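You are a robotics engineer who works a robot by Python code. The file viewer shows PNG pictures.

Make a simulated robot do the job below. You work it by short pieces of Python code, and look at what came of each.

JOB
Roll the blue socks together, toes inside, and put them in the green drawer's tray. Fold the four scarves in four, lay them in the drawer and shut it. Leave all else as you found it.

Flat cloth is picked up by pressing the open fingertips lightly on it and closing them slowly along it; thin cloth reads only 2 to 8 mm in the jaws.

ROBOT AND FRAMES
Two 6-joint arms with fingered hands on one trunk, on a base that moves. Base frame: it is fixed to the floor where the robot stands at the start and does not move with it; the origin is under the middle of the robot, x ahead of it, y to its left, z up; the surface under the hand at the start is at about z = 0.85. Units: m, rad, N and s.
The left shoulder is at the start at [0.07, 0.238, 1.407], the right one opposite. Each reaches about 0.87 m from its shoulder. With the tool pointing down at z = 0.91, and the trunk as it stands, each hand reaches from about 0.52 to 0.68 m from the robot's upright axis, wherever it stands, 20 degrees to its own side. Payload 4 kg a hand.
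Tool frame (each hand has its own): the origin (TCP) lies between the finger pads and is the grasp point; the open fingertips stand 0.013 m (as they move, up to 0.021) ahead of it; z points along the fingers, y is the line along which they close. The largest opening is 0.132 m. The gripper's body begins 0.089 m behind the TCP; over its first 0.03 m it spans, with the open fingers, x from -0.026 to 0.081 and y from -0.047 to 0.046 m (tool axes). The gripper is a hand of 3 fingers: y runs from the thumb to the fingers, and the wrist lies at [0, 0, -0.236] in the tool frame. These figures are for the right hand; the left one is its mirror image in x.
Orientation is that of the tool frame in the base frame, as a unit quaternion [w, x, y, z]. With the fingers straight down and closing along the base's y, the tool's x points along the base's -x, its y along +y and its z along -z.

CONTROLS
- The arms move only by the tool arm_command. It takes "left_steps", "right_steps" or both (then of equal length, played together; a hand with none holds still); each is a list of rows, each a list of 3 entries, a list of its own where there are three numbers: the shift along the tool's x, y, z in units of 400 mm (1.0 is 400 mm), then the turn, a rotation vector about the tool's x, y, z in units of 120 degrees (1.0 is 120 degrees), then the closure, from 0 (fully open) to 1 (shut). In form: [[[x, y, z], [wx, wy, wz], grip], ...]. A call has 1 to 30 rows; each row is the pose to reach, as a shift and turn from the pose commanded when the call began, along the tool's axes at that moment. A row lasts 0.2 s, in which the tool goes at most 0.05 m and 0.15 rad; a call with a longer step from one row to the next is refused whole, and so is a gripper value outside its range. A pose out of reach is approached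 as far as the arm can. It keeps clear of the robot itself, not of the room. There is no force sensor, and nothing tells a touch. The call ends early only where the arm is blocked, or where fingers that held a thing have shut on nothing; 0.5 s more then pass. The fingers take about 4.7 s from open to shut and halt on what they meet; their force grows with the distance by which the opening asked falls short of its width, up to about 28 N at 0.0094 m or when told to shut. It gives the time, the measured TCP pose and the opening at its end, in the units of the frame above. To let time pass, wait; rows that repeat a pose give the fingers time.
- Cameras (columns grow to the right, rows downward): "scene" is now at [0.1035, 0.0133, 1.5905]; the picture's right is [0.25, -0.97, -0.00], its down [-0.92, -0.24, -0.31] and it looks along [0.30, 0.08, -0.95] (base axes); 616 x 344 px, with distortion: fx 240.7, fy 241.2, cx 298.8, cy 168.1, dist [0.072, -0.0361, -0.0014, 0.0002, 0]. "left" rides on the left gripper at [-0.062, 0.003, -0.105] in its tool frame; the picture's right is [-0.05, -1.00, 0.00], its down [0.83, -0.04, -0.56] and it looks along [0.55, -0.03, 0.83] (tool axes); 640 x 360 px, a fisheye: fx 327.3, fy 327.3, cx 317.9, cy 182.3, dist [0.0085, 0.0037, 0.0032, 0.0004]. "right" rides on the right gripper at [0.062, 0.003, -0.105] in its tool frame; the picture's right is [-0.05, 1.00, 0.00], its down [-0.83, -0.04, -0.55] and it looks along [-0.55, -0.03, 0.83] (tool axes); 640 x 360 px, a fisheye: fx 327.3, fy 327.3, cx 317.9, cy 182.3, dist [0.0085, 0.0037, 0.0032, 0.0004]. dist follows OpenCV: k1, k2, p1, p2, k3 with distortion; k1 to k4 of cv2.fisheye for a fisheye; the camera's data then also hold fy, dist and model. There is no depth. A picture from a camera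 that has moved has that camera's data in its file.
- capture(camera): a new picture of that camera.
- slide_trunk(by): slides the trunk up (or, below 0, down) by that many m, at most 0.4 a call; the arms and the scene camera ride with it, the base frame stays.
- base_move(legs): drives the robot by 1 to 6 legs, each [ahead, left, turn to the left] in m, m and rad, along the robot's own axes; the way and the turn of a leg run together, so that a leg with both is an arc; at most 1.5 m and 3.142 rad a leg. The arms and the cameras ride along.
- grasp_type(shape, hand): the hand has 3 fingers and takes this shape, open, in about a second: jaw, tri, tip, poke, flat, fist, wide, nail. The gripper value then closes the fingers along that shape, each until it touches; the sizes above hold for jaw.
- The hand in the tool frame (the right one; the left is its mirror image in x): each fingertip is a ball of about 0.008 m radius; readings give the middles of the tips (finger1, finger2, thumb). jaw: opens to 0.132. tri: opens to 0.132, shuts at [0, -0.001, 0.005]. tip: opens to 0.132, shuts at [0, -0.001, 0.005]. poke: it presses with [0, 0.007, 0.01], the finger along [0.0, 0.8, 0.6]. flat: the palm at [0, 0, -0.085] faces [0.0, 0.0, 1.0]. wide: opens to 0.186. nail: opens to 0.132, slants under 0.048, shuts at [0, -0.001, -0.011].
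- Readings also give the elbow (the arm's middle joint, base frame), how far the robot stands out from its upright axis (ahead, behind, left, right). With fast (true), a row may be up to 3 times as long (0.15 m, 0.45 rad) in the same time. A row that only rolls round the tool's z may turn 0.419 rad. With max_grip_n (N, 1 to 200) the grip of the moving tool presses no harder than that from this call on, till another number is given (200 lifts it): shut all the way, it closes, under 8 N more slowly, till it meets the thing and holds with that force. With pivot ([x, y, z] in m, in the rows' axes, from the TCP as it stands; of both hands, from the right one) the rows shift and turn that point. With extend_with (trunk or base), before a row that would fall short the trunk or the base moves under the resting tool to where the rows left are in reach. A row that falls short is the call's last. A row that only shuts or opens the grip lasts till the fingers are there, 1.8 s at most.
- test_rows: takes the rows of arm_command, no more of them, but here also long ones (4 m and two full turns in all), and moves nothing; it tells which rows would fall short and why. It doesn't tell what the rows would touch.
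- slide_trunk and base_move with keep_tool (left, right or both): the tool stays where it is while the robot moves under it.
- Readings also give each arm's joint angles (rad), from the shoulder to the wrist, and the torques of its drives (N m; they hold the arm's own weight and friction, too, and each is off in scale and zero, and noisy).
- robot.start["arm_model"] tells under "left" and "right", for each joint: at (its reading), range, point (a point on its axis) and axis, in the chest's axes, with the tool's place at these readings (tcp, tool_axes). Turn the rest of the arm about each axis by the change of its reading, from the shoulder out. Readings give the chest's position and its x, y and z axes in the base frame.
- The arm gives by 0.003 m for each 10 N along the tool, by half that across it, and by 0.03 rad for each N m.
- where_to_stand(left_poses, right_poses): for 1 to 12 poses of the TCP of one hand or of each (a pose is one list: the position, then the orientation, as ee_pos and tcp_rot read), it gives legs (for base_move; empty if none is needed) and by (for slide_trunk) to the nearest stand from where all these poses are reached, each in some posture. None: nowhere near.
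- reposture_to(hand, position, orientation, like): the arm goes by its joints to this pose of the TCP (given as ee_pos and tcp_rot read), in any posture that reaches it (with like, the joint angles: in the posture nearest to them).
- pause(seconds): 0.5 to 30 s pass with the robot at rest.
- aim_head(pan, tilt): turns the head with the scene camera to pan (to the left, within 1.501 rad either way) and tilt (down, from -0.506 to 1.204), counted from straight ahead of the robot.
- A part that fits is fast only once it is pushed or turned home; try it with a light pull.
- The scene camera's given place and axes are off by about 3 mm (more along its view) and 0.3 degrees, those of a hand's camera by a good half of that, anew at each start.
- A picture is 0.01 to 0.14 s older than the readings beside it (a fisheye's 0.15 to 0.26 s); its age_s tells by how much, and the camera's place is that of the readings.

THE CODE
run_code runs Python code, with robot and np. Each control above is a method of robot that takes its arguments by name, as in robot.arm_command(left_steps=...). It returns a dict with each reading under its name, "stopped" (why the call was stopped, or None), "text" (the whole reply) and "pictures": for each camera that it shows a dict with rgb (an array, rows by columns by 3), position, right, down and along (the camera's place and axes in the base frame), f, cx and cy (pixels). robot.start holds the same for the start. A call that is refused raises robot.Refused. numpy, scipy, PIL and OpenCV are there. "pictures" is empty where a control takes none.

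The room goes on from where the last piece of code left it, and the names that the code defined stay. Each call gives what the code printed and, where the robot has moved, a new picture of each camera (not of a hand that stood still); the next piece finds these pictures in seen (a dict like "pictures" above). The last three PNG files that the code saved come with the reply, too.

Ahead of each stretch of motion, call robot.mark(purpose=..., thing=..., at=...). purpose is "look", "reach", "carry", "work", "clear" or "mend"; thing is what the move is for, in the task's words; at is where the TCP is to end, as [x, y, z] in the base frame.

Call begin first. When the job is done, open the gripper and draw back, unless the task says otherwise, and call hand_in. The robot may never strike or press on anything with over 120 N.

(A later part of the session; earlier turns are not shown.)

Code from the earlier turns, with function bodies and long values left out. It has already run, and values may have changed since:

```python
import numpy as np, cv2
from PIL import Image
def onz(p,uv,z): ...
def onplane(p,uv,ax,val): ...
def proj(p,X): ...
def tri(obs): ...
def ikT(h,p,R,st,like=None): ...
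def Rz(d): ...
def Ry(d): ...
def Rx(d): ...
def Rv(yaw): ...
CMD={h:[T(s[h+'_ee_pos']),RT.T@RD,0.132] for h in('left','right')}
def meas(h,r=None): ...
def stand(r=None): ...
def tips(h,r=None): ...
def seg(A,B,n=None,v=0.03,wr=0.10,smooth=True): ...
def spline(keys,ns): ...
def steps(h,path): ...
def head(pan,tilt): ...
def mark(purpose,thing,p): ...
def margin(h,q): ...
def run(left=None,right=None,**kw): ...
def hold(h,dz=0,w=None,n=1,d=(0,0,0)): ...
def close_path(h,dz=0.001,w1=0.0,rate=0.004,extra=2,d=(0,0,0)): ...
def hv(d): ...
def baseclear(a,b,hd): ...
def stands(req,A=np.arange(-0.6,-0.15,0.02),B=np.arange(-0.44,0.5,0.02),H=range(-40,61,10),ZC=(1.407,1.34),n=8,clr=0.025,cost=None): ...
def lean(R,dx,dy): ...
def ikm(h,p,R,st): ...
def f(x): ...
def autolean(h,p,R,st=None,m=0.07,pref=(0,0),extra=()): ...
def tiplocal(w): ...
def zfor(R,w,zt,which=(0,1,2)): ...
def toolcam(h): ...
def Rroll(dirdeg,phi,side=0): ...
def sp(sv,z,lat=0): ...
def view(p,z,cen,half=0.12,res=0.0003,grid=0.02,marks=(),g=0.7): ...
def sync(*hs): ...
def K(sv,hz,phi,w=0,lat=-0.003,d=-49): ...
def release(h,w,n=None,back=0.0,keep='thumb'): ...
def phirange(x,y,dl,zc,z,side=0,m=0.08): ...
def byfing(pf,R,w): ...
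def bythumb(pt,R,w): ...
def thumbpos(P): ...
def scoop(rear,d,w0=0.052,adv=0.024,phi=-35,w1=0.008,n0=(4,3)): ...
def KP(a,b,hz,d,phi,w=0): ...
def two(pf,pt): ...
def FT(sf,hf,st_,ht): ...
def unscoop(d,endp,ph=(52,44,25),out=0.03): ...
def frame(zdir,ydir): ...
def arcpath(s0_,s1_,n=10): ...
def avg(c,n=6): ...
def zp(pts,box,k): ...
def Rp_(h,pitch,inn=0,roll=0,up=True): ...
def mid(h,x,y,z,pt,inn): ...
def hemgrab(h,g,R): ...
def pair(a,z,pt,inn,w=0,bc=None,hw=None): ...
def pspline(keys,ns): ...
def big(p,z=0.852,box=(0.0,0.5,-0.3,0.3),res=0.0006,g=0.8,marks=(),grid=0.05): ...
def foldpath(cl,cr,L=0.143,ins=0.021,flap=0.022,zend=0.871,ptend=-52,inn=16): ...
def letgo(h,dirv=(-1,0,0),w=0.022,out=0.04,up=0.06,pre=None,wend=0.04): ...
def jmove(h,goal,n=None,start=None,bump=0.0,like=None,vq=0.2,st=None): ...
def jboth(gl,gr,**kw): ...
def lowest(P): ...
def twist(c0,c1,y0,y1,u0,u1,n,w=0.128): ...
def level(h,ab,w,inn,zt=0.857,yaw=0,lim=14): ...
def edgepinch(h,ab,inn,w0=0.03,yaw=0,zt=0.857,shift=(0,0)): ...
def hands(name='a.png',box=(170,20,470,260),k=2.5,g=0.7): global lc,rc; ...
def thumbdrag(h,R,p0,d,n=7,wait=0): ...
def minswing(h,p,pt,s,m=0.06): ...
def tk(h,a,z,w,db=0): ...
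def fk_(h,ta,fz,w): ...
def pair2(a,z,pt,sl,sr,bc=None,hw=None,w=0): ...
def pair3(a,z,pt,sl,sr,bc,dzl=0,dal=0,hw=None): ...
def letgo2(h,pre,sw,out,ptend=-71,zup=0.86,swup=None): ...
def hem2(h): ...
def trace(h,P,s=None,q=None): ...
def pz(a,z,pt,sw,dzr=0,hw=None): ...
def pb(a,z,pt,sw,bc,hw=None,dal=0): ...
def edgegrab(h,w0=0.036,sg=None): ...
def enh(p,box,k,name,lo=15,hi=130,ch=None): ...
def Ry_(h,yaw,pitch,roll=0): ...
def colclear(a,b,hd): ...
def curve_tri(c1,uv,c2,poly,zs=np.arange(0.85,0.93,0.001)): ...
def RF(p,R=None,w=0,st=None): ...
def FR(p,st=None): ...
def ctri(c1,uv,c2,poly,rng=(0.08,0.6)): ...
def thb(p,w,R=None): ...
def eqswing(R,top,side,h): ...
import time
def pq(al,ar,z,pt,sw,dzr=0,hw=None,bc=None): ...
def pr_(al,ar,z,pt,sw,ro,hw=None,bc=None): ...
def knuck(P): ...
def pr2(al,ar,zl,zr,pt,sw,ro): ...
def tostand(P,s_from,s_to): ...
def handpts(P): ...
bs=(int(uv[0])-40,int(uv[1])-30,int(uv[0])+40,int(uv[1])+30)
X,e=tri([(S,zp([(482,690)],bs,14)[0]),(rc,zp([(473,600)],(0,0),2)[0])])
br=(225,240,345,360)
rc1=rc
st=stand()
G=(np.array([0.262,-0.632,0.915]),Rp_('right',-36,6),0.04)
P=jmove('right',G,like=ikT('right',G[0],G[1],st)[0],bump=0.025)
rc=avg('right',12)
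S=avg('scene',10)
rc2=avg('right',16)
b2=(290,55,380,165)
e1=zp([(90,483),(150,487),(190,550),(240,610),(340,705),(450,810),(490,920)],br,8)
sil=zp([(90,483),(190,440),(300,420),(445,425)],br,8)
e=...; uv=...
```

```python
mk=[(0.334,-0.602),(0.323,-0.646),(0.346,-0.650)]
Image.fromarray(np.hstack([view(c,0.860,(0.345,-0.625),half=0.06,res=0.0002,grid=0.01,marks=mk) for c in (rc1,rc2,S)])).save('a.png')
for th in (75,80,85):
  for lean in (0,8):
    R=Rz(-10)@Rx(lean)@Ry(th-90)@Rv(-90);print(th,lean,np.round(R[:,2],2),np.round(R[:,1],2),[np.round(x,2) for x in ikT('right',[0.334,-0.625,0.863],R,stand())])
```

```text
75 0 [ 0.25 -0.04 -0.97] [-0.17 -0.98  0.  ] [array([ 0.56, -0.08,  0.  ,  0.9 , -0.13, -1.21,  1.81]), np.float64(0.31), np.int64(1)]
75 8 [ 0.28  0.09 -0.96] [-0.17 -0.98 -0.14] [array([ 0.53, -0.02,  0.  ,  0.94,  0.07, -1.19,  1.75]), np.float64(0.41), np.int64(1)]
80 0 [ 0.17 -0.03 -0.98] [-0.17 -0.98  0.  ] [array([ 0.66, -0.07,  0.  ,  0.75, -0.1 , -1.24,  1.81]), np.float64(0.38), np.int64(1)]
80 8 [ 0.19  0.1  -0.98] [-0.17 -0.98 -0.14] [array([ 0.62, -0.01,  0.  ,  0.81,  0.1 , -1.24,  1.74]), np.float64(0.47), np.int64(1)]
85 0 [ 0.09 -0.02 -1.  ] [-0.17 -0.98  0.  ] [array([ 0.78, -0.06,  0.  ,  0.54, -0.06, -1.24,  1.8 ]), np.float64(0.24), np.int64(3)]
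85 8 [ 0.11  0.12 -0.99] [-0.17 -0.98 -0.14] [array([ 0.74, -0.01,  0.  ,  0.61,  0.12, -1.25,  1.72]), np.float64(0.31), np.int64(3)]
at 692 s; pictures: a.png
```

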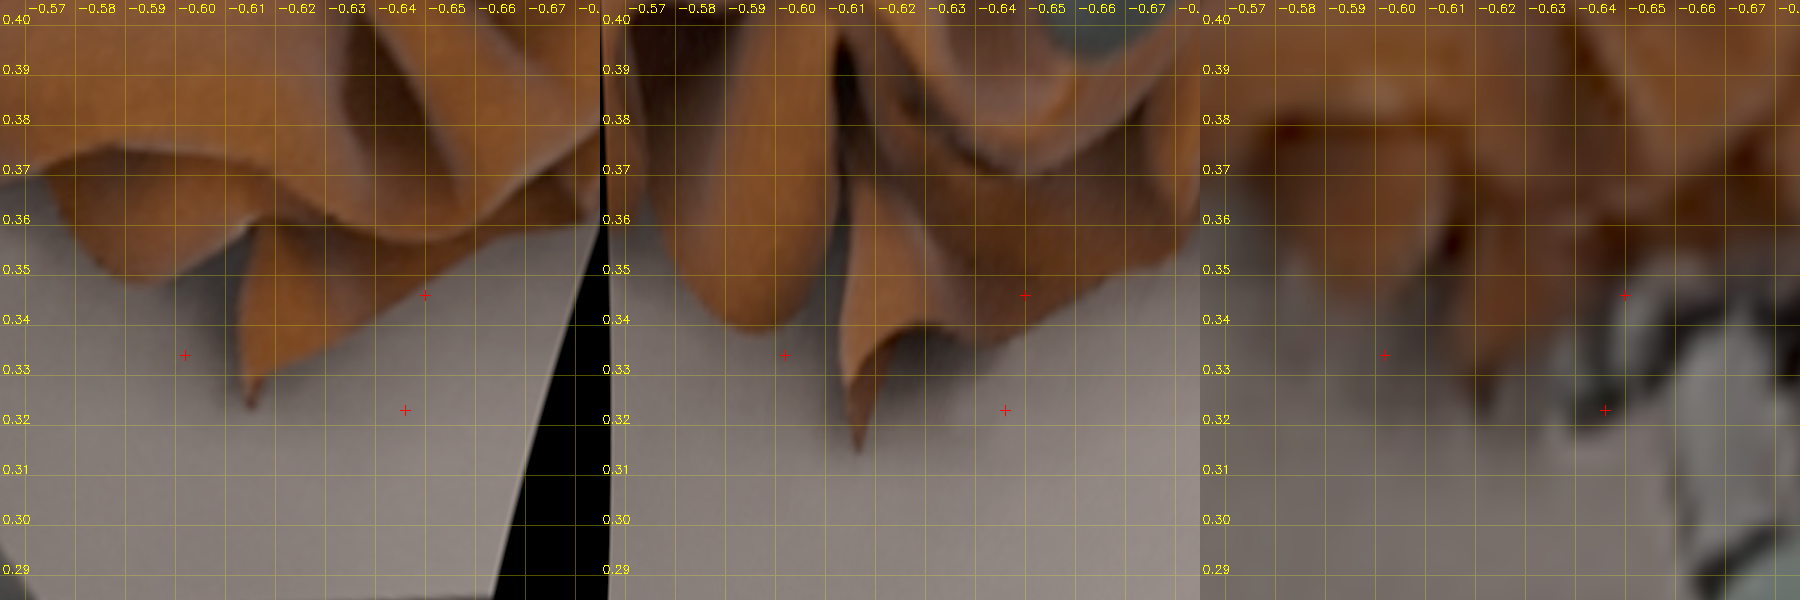

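```python
p,R=meas('right'); print(np.round((np.array(tips('right'))-p)@R,4))
RO=Rz(-6)@Ry(-11)@Rv(-90)
def cpose(tb,z,w,a=0.338): return bythumb([a,tb,z],RO,w)
G=cpose(-0.601,0.90,0.034,a=0.332)
P=jmove('right',G,like=np.array([0.66,-0.07,0,0.75,-0.1,-1.24,1.81]),bump=0.02);trace('right',P);print(lowest(P),np.round([p[0] for p in P][::2],3))
run(None,P);rc=avg('right',10);enh(rc,(180,40,480,300),4,'r.png',5,130)
Image.fromarray(view(rc,0.858,(0.345,-0.625),half=0.06,res=0.0002,grid=0.01,marks=[x[:2] for x in (cpose(-0.601,0.86,0.034)[0]+tiplocal(0.034)@RO.T)])).save('a.png')
```

```text
[[ 0.0116  0.0273  0.0055]
 [-0.0114  0.0286  0.0054]
 [ 0.0004 -0.0283  0.0049]]
right 0.33/1 0.32/1 0.31/1 0.30/1 0.30/1 0.29/1 0.27/1 0.26/1 0.25/1 0.24/1 0.24/1 0.26/1 0.28/1 0.30/1 0.31/1 0.32/1 0.33/1
0.874 [[ 0.266 -0.631  0.912]
 [ 0.277 -0.629  0.907]
 [ 0.29  -0.627  0.902]
 [ 0.302 -0.626  0.898]
 [ 0.313 -0.624  0.896]
 [ 0.32  -0.624  0.895]
 [ 0.325 -0.624  0.897]
 [ 0.328 -0.625  0.9  ]
 [ 0.329 -0.626  0.904]]
t 695.9 stopped None stand -0.300 -0.419 -0.1 z1.410
  right p [ 0.3265 -0.626   0.9026] err mm [-2.1 -0.2 -1.3] rot err [ 0.4  0.5 -0.7] w 0.0342 tipz [0.8987 0.8944 0.899 ] 
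     q [0.564, -0.07, 0.0, 1.042, -0.082, -1.422, 1.724] tq [14.62, -1.6, -0.01, 6.25, -0.01, 0.12, 0.02]
at 696 s; pictures: scene, right, r.png, a.png
```

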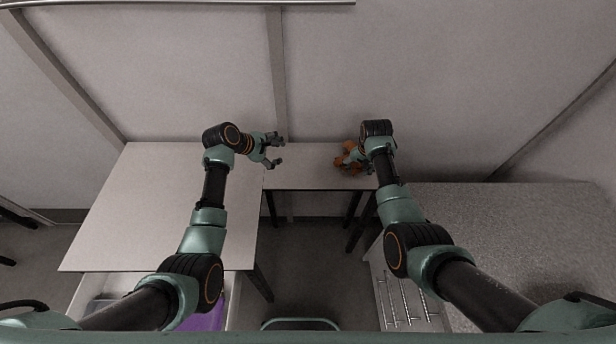

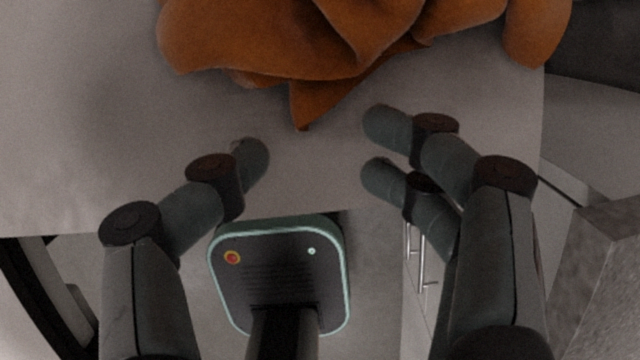

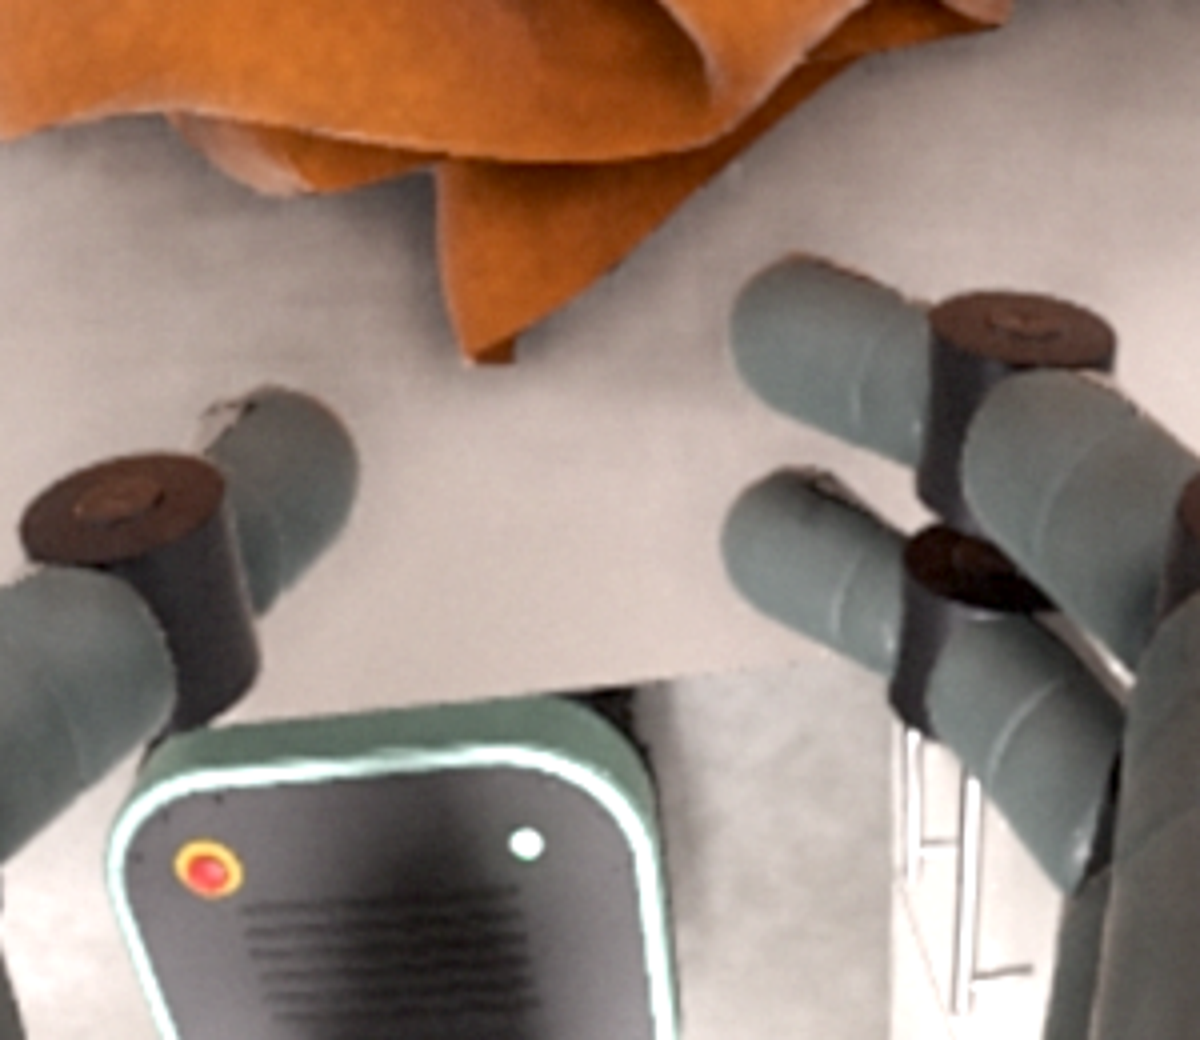

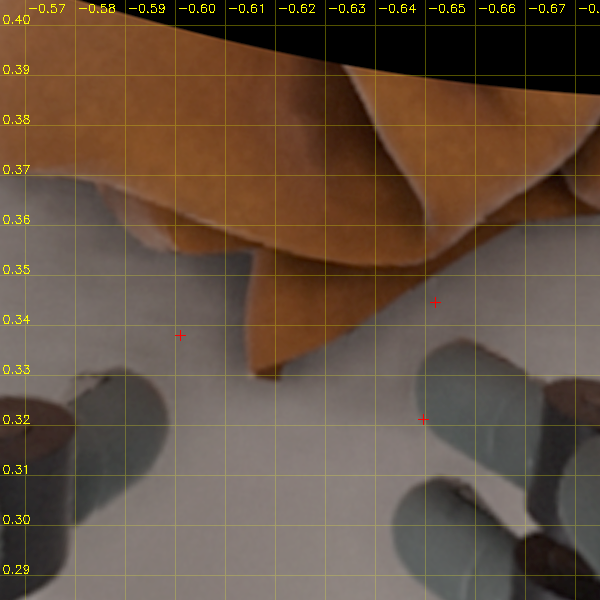

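```python
P=spline([CMD['right'],cpose(-0.601,0.872,0.032,a=0.339),cpose(-0.601,0.8615,0.030,a=0.3435)],[3,3])
ws=np.linspace(0.030,0,8)[1:]
P+=[cpose(-0.601-0.011*(1-w/0.030),0.8612,w,a=0.3435) for w in ws];P+=[P[-1]]*2
print(lowest(P));trace('right',P);run(None,P)
rc=avg('right',10);enh(rc,(180,40,480,300),4,'r.png',5,130)
```

```text
0.85
right 0.34/1 0.36/1 0.36/1 0.37/1 0.38/1 0.38/1 0.38/1 0.38/1 0.38/1 0.38/1 0.38/1 0.38/1 0.38/1 0.38/1 0.38/1
t 701.1 stopped None stand -0.300 -0.419 -0.1 z1.410
  right p [ 0.3394 -0.62    0.8643] err mm [-2.5 -0.1 -0.8] rot err [ 0.3  0.4 -0.7] w 0.0035 tipz [0.8637 0.8583 0.8621] 
     q [0.653, -0.072, 0.0, 0.77, -0.086, -1.239, 1.745] tq [15.2, -1.11, 0.13, 6.33, 0.01, 0.11, -0.01]
at 701 s; pictures: scene, right, r.png
```

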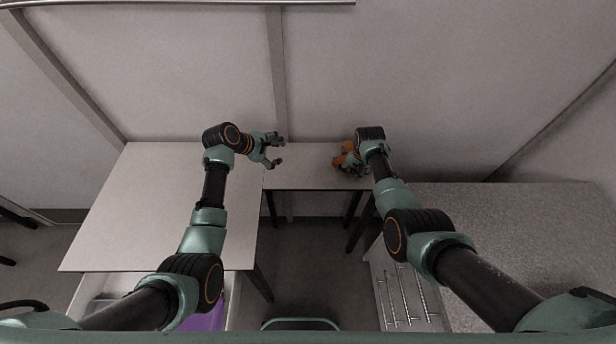

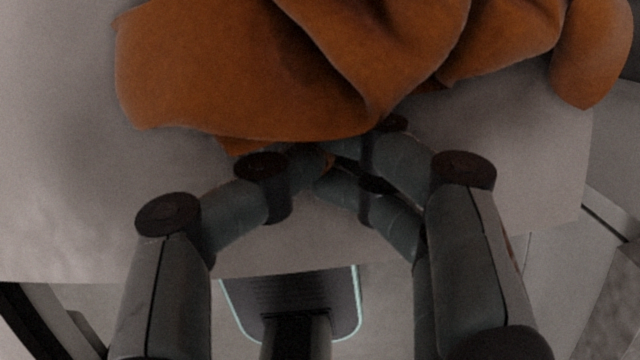

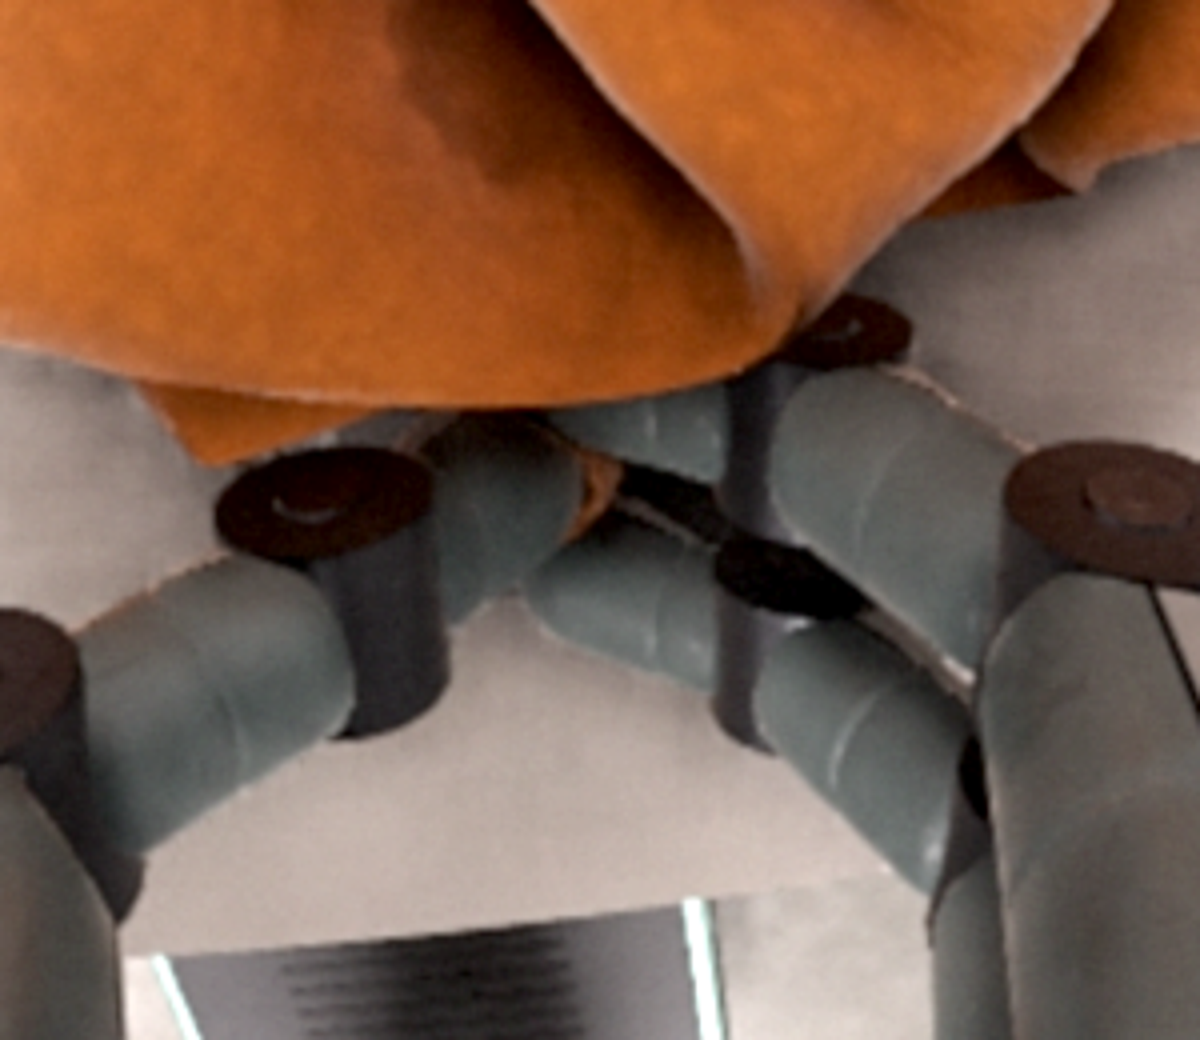

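```python
st=stand()
for yaw,pt,ro in [(80,-16,90),(75,-30,90),(70,-35,90),(60,-35,90),(70,-42,90)]:
    R=Ry_('right',yaw,pt,ro);G=RF((0.62,-0.05,1.45),R);print(yaw,pt,np.round(R[:,1],2),np.round(R[:,0],2),[np.round(x,2) for x in ikT('right',G[0],G[1],st)])
mark('work','lift the orange scarf by its corner',RF((0.62,-0.05,1.45)))
p0=CMD['right'][0]
P=spline([CMD['right'],(p0+[-0.028,0,0.018],RO,0),(np.array([0.315,-0.60,0.97]),Ry_('right',15,-68,90),0),(np.array([0.325,-0.57,1.08]),Ry_('right',35,-58,90),0)],[4,5,5])
trace('right',P);run(None,P)
S=avg('scene',4);enh(S,(270,80,430,220),6,'s.png',10,150)
```

```text
80 -16 [ 0.98 -0.17  0.  ] [0.05 0.27 0.96] [array([ 1.07,  0.09,  0.  ,  1.42,  1.35, -1.7 ,  0.92]), np.float64(0.31), np.int64(5)]
75 -30 [ 0.97 -0.26  0.  ] [0.13 0.48 0.87] [array([ 1.17,  0.03,  0.  ,  1.42,  1.1 , -1.89,  1.01]), np.float64(0.12), np.int64(5)]
70 -35 [ 0.94 -0.34  0.  ] [0.2  0.54 0.82] [array([ 1.2 , -0.02,  0.  ,  1.46,  0.97, -1.96,  1.08]), np.float64(0.05), np.int64(5)]
60 -35 [ 0.87 -0.5   0.  ] [0.29 0.5  0.82] [array([ 1.15, -0.06,  0.  ,  1.6 ,  0.81, -1.95,  1.2 ]), np.float64(0.05), np.int64(5)]
70 -42 [ 0.94 -0.34  0.  ] [0.23 0.63 0.74] [array([ 1.27, -0.06,  0.  ,  1.38,  0.86, -2.05,  1.05]), np.float64(-0.05), np.int64(5)]
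right 0.34/1 0.31/1 0.29/1 0.28/1 0.26/1 0.24/1 0.22/1 0.20/1 0.19/1 0.20/1 0.23/1 0.25/1 0.28/1 0.32/1
t 704.4 stopped None stand -0.301 -0.419 -0.1 z1.410
  right p [ 0.325  -0.571   1.0795] err mm [ 0.  -1.  -0.5] rot err [ 0.1  0.5 -0.9] w 0.0021 tipz [1.0829 1.0698 1.0778] 
     q [0.464, -0.051, 0.0, 1.679, 0.255, -1.669, 1.075] tq [13.46, -0.51, 0.21, 6.33, 0.38, 0.47, 0.01]
at 705 s; pictures: scene, right, s.png
```

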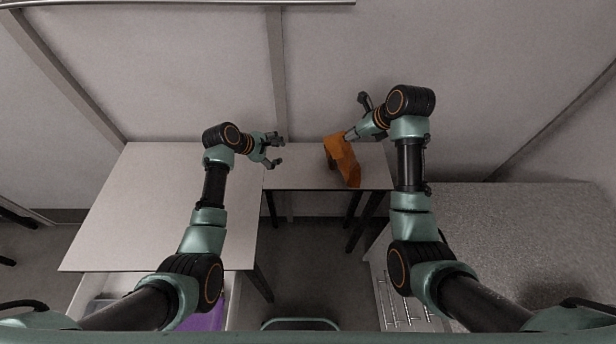

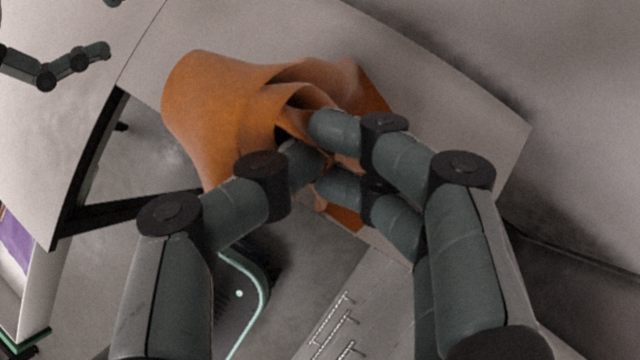

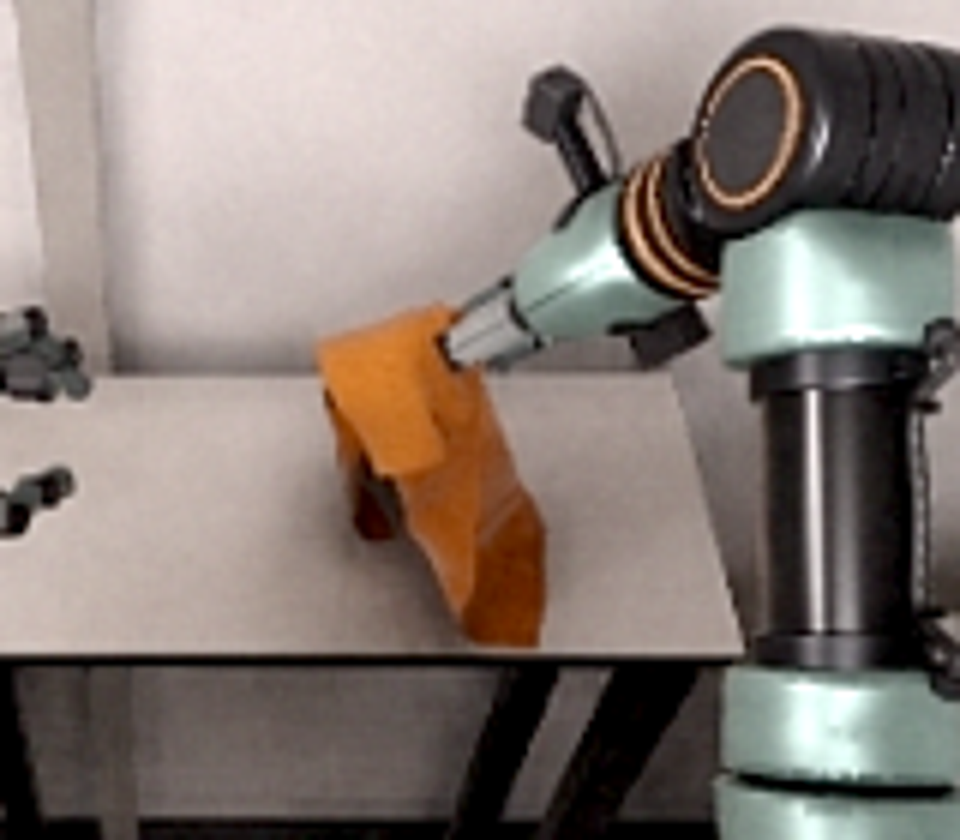

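```python
GR=RF((0.62,-0.05,1.45),Ry_('right',78,-22,90),0)
GL=RF((0.52,0.17,1.13),Ry_('left',-55,0,-70),0.04);print(np.round(GL[1][:,1],2),np.round(-GL[1][:,0],2),ikT('left',GL[0],GL[1],st))
PR=jmove('right',GR,n=18,like=ikT('right',GR[0],GR[1],st)[0]);PL=jmove('left',GL,like=ikT('left',GL[0],GL[1],st)[0]);print(len(PL))
PL=jmove('left',GL,n=max(18,len(PL)),like=ikT('left',GL[0],GL[1],st)[0])
trace('left',PL);trace('right',PR);print(np.round([np.r_[FR(a[0]),FR(b[0])] for a,b in zip(PL,PR)][::3],3),steps('right',PR),steps('left',PL))
```

```text
[0.77 0.54 0.34] [-0.28 -0.2   0.94] (array([-0.1123,  0.4761,  0.    ,  1.8128,  1.9547, -0.8542, -0.2097]), np.float64(0.7005108988351014), 3)
9
left 0.18/1 0.21/1 0.26/1 0.32/1 0.39/1 0.46/1 0.54/1 0.62/1 0.70/1 0.78/1 0.85/3 0.82/3 0.80/3 0.77/3 0.75/3 0.73/3 0.71/3 0.70/3
right 0.33/1 0.34/5 0.33/5 0.33/5 0.32/5 0.31/5 0.30/5 0.30/5 0.29/5 0.28/5 0.27/5 0.26/5 0.26/5 0.25/5 0.24/5 0.24/5 0.23/5 0.23/5
[[ 0.632  0.07   0.996  0.63  -0.145  1.09 ]
 [ 0.621  0.085  1.004  0.646 -0.123  1.136]
 [ 0.603  0.105  1.023  0.659 -0.098  1.203]
 [ 0.578  0.127  1.053  0.66  -0.076  1.281]
 [ 0.552  0.148  1.087  0.649 -0.06   1.358]
 [ 0.53   0.163  1.117  0.631 -0.052  1.422]] (np.float64(0.0276), np.float64(0.067)) (np.float64(0.0162), np.float64(0.065))
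at 705 s; pictures: none, as the robot has not moved
```

```python
PR=[(q[0],j[1],0) for q,j in zip(seg(CMD['right'],GR,n=18),PR)];trace('right',PR)
run(PL,PR);head(0,0.80)
time.sleep(1.5)
S=avg('scene',6);lc=avg('left',6);enh(S,(230,0,400,220),4.5,'s.png',10,150);enh(lc,(0,0,640,360),2,'l.png',5,150)
```

```text
right 0.33/5 0.31/5 0.29/5 0.27/5 0.25/5 0.24/5 0.23/5 0.22/5 0.21/5 0.21/5 0.21/5 0.21/5 0.22/5 0.22/5 0.22/5 0.22/5 0.23/5 0.23/5
t 709.4 stopped None stand -0.301 -0.418 -0.1 z1.410
  left p [ 0.2177 -0.2505  1.1302] err mm [-1.9 -0.7  0.2] rot err [1.2 0.1 0.4] w 0.0372 tipz [1.1515 1.1285 1.1201] 
     q [-0.127, 0.487, 0.0, 1.845, 1.93, -0.834, -0.19] tq [4.43, 5.69, 0.53, 6.74, 0.87, 0.12, -0.05]
  right p [ 0.3255 -0.4719  1.45  ] err mm [ 6.1 -2.   0. ] rot err [ 0.4  0.8 -0.8] w 0.002 tipz [1.46   1.4375 1.4496] 
     q [1.121, 0.073, 0.0, 1.41, 1.25, -1.772, 0.974] tq [17.24, 0.33, 0.36, 4.75, 0.52, 0.84, 0.0]
at 711 s; pictures: scene, right, left, s.png, l.png
```

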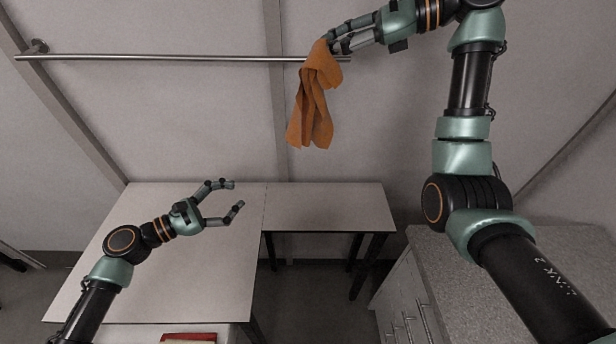

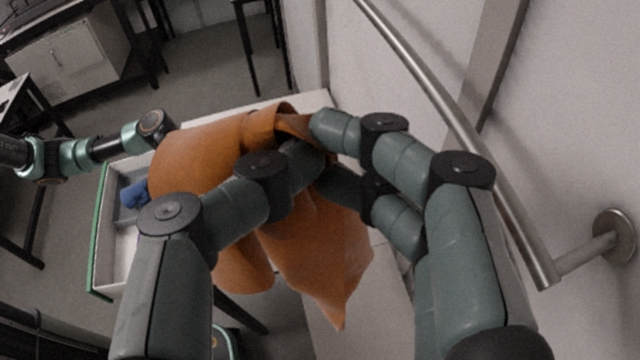

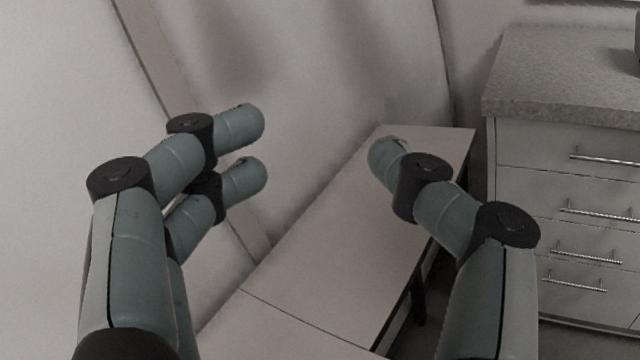

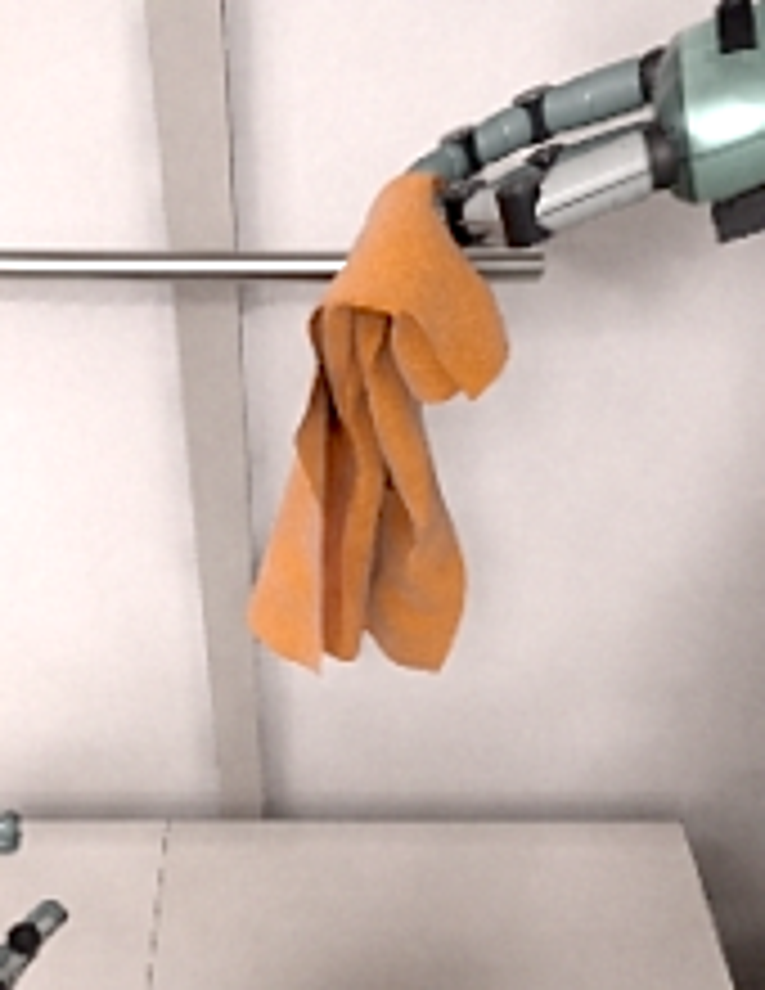

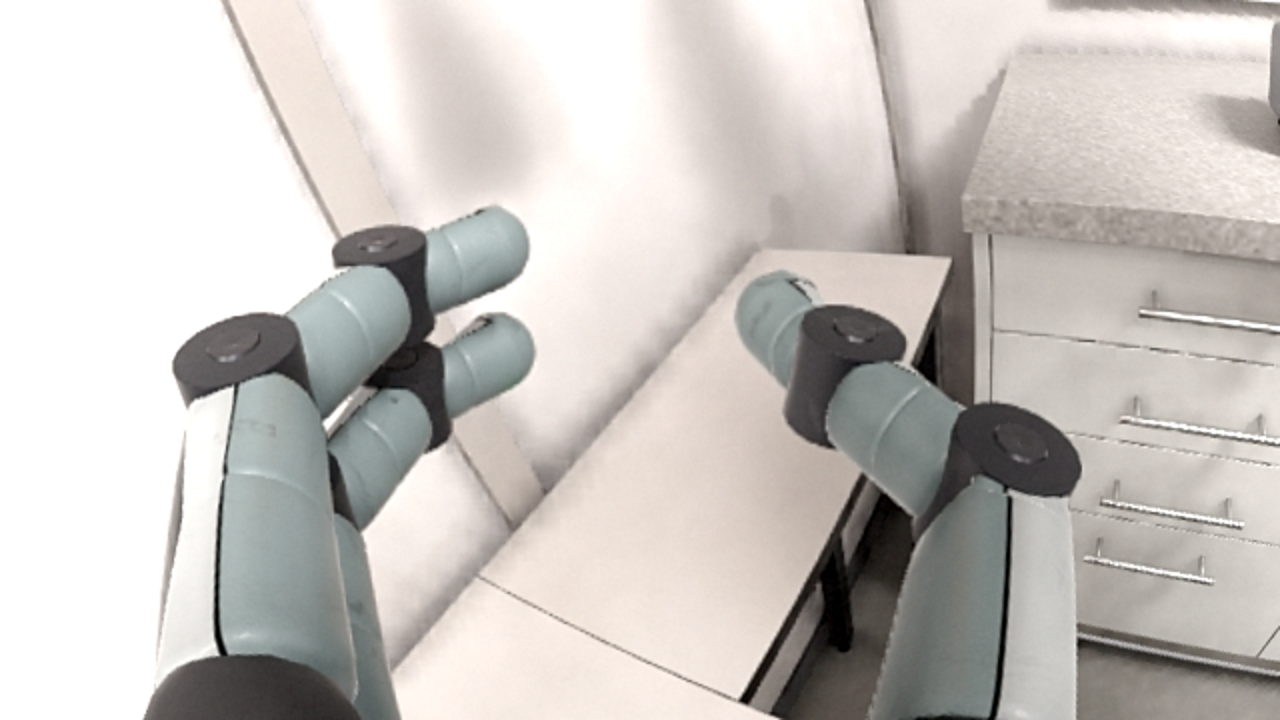

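```python
S=avg('scene',14);rc=avg('right',14);bs=(275,25,355,160);enh(S,bs,8,'s.png',10,150);br=(130,80,400,345);enh(rc,br,4,'r.png',5,140)
```

```text
at 711 s; pictures: s.png, r.png
```

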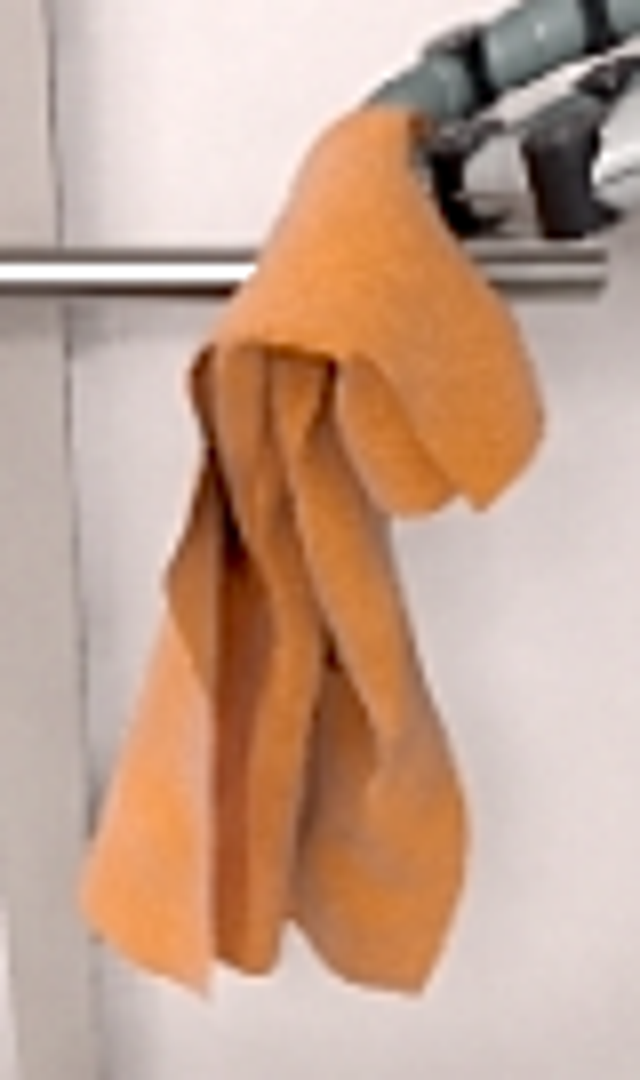

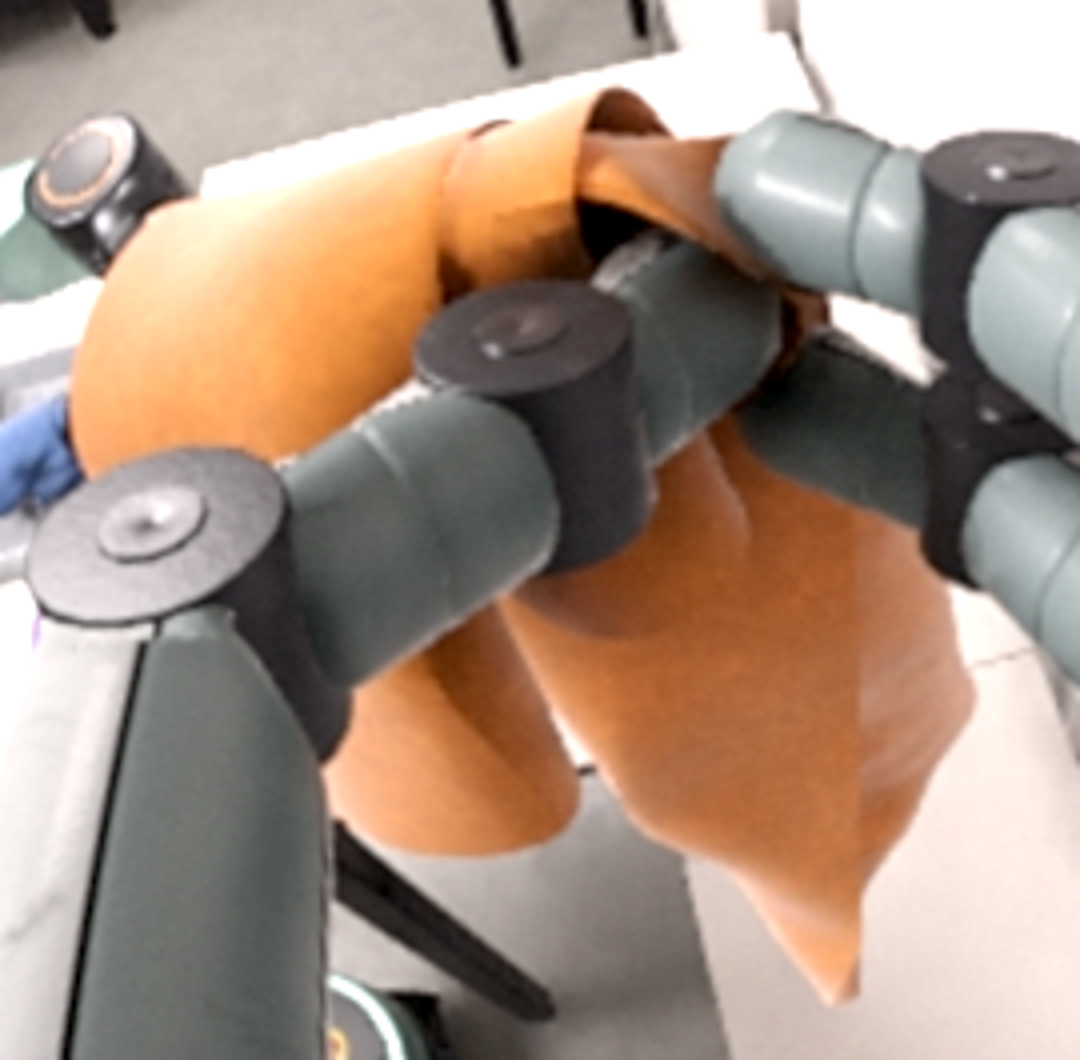

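```python
G=RF((0.61,-0.05,1.45),Ry_('right',76,-22,-25),0)
P=seg(CMD['right'],G,n=18);trace('right',P);print(steps('right',P));run(None,P)
time.sleep(1.5)
S=avg('scene',6);rc=avg('right',6);enh(S,(230,0,400,220),4.5,'s.png',10,150)
```

```text
right 0.23/5 0.22/5 0.22/5 0.22/5 0.22/5 0.22/5 0.22/5 0.22/5 0.22/5 0.22/5 0.22/5 0.22/5 0.22/5 0.22/5 0.23/5 0.23/5 0.23/5 0.23/5
(np.float64(0.0007), np.float64(0.138))
t 715.5 stopped None stand -0.301 -0.418 -0.1 z1.410
  right p [ 0.3154 -0.4705  1.4495] err mm [ 6.3 -1.6 -0.5] rot err [ 0.2  0.8 -0.8] w 0.002 tipz [1.4488 1.4578 1.4444] 
     q [1.086, 0.07, 0.0, 1.503, 1.227, -1.772, -0.972] tq [17.22, 0.36, 0.23, 4.12, 0.5, 0.77, 0.03]
at 717 s; pictures: scene, right, s.png
```

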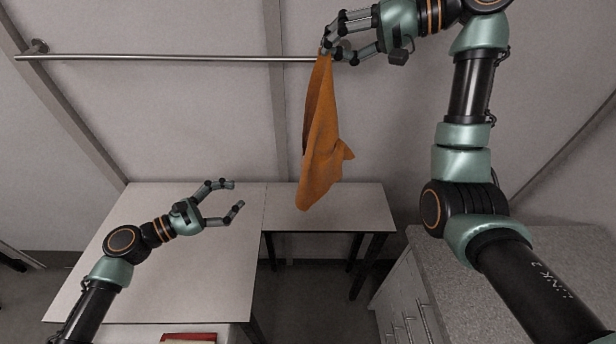

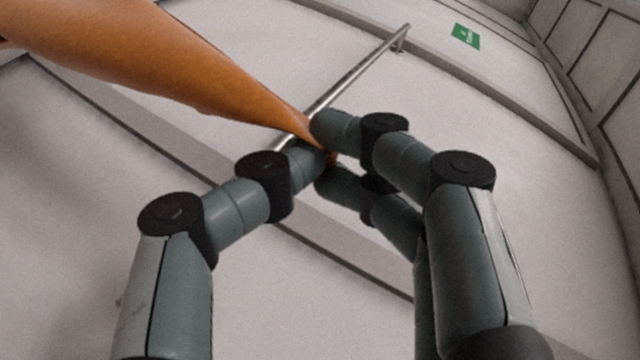

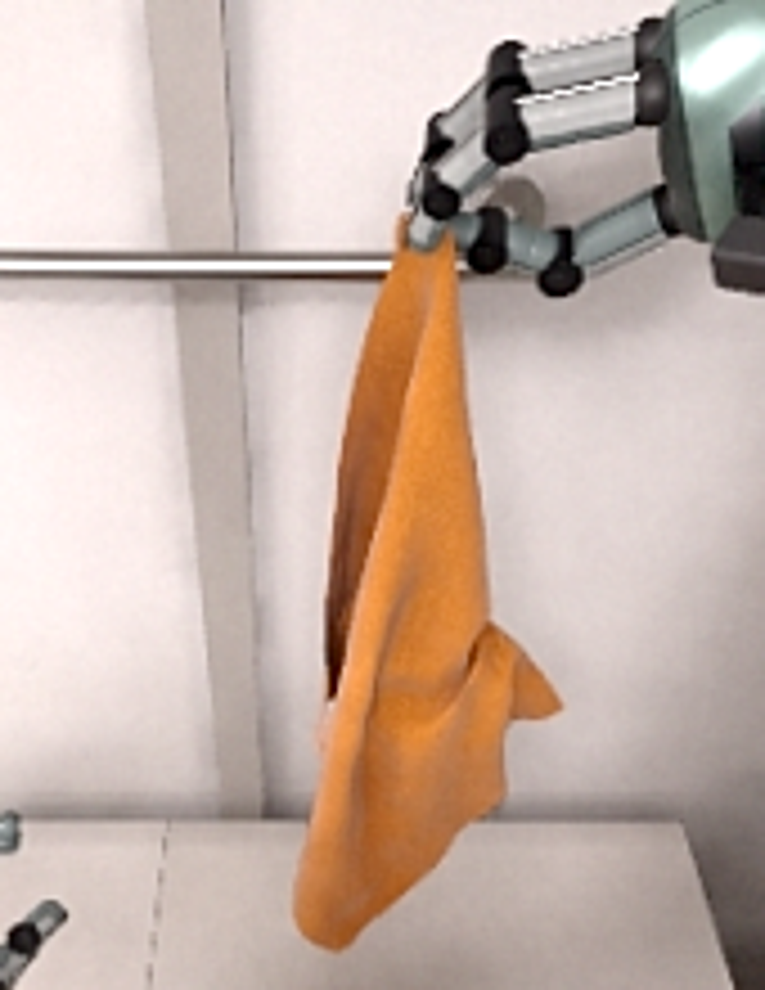

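```python
S=avg('scene',16);lc=avg('left',8);bs=(280,110,365,220);enh(S,bs,10,'s.png',10,150);enh(lc,(0,0,640,360),2,'l.png',5,150)
for uv in [(305,211),(355,157),(342,177)]:
    print(uv,[np.round(FR(onplane(S,[uv],0,a_)[0]),3).tolist() for a_ in (0.27,0.315,0.36)])
```

```text
(305, 211) [[0.571, -0.02, 0.977], [0.616, -0.022, 0.911], [0.661, -0.024, 0.844]]
(355, 157) [[0.571, -0.139, 1.213], [0.616, -0.154, 1.17], [0.661, -0.168, 1.128]]
(342, 177) [[0.571, -0.117, 1.139], [0.616, -0.129, 1.089], [0.661, -0.141, 1.039]]
at 717 s; pictures: s.png, l.png
```

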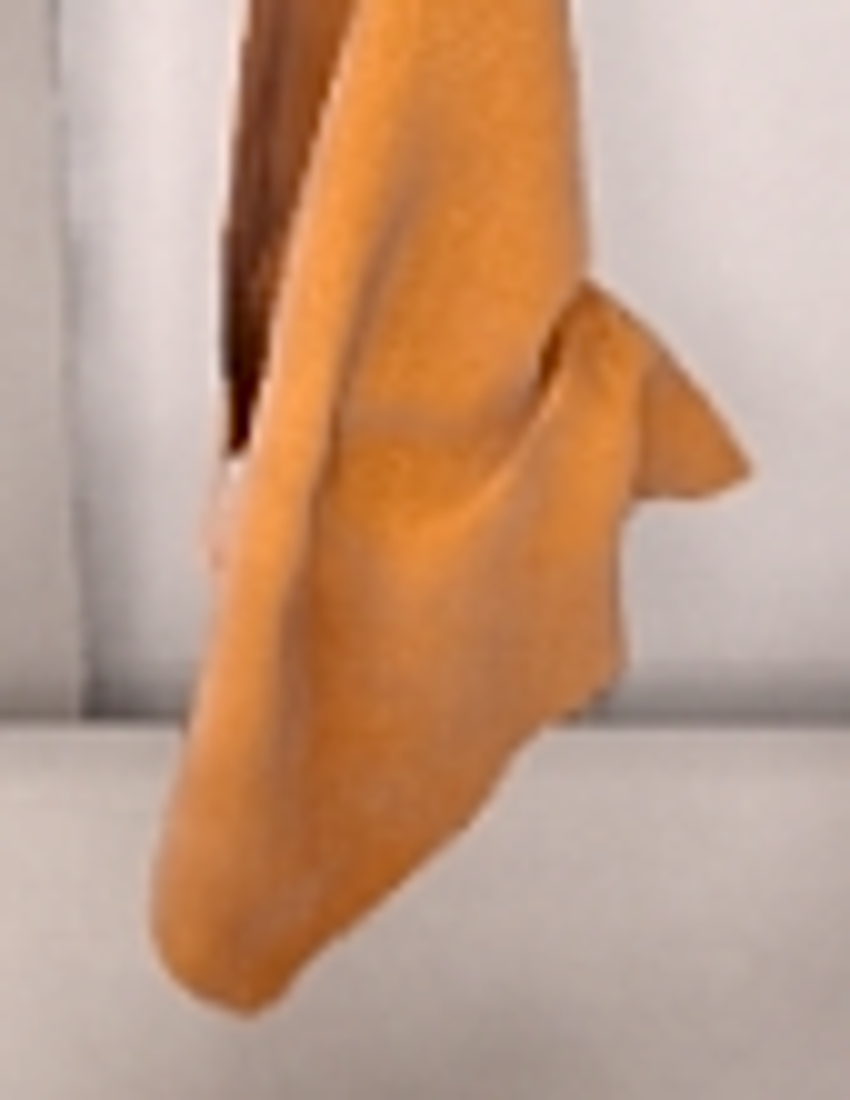

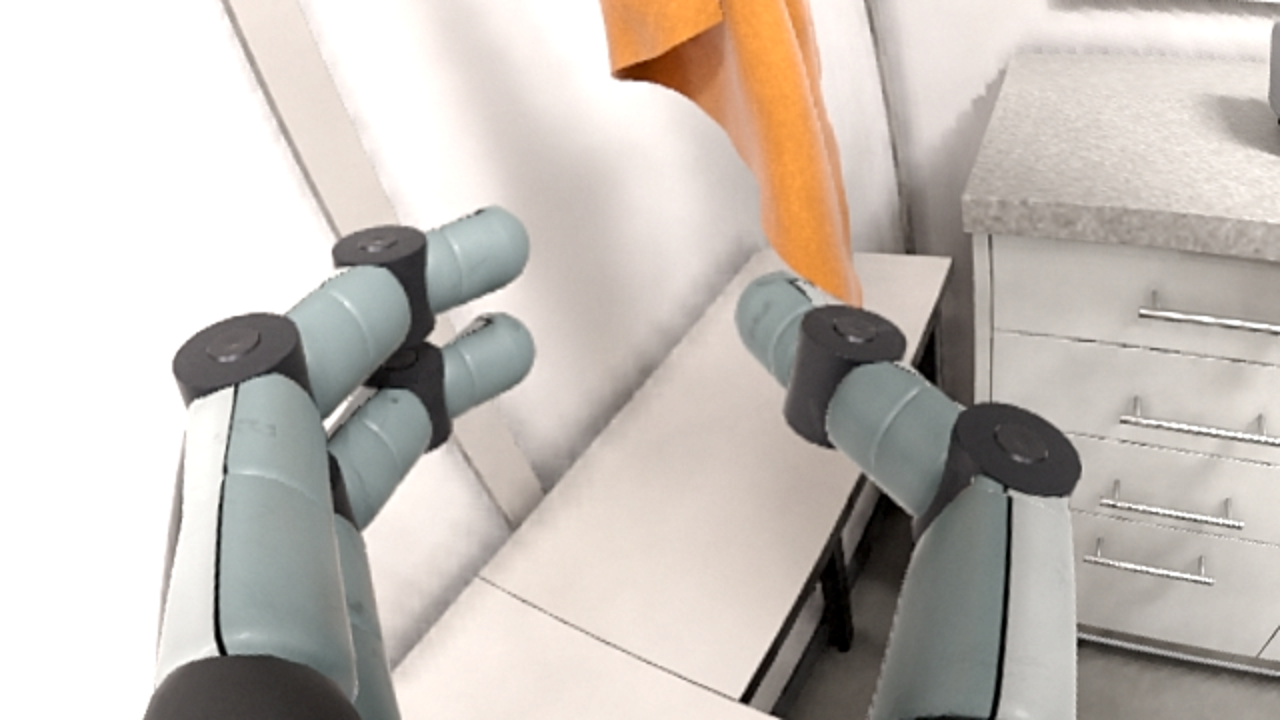

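```python
GL=RF((0.535,0.115,1.175),Ry_('left',-52,18,-75),0.04);print(ikT('left',GL[0],GL[1],st))
mark('reach','side corner of the orange scarf',RF((0.62,0.0,1.18)))
PL=jmove('left',GL);trace('left',PL);run(PL,None)
S=avg('scene',10);lc=avg('left',10);enh(S,bs,10,'s.png',10,150);enh(lc,(140,0,540,360),3,'l.png',5,150)
```

```text
(array([-0.0666,  0.19  ,  0.    ,  1.7575,  2.0731, -0.8713, -0.3727]), np.float64(0.7159692261532986), 1)
left 0.72/3 0.74/3 0.71/1
t 718.1 stopped None stand -0.301 -0.418 -0.1 z1.410
  left p [ 0.2332 -0.3052  1.1744] err mm [-0.9 -1.4 -0.6] rot err [1.1 0.  0.4] w 0.0372 tipz [1.1945 1.1722 1.1682] 
     q [-0.077, 0.19, 0.0, 1.784, 2.044, -0.859, -0.361] tq [4.44, 2.97, 0.45, 7.72, 0.83, -0.05, 0.03]
at 719 s; pictures: scene, left, s.png, l.png
```

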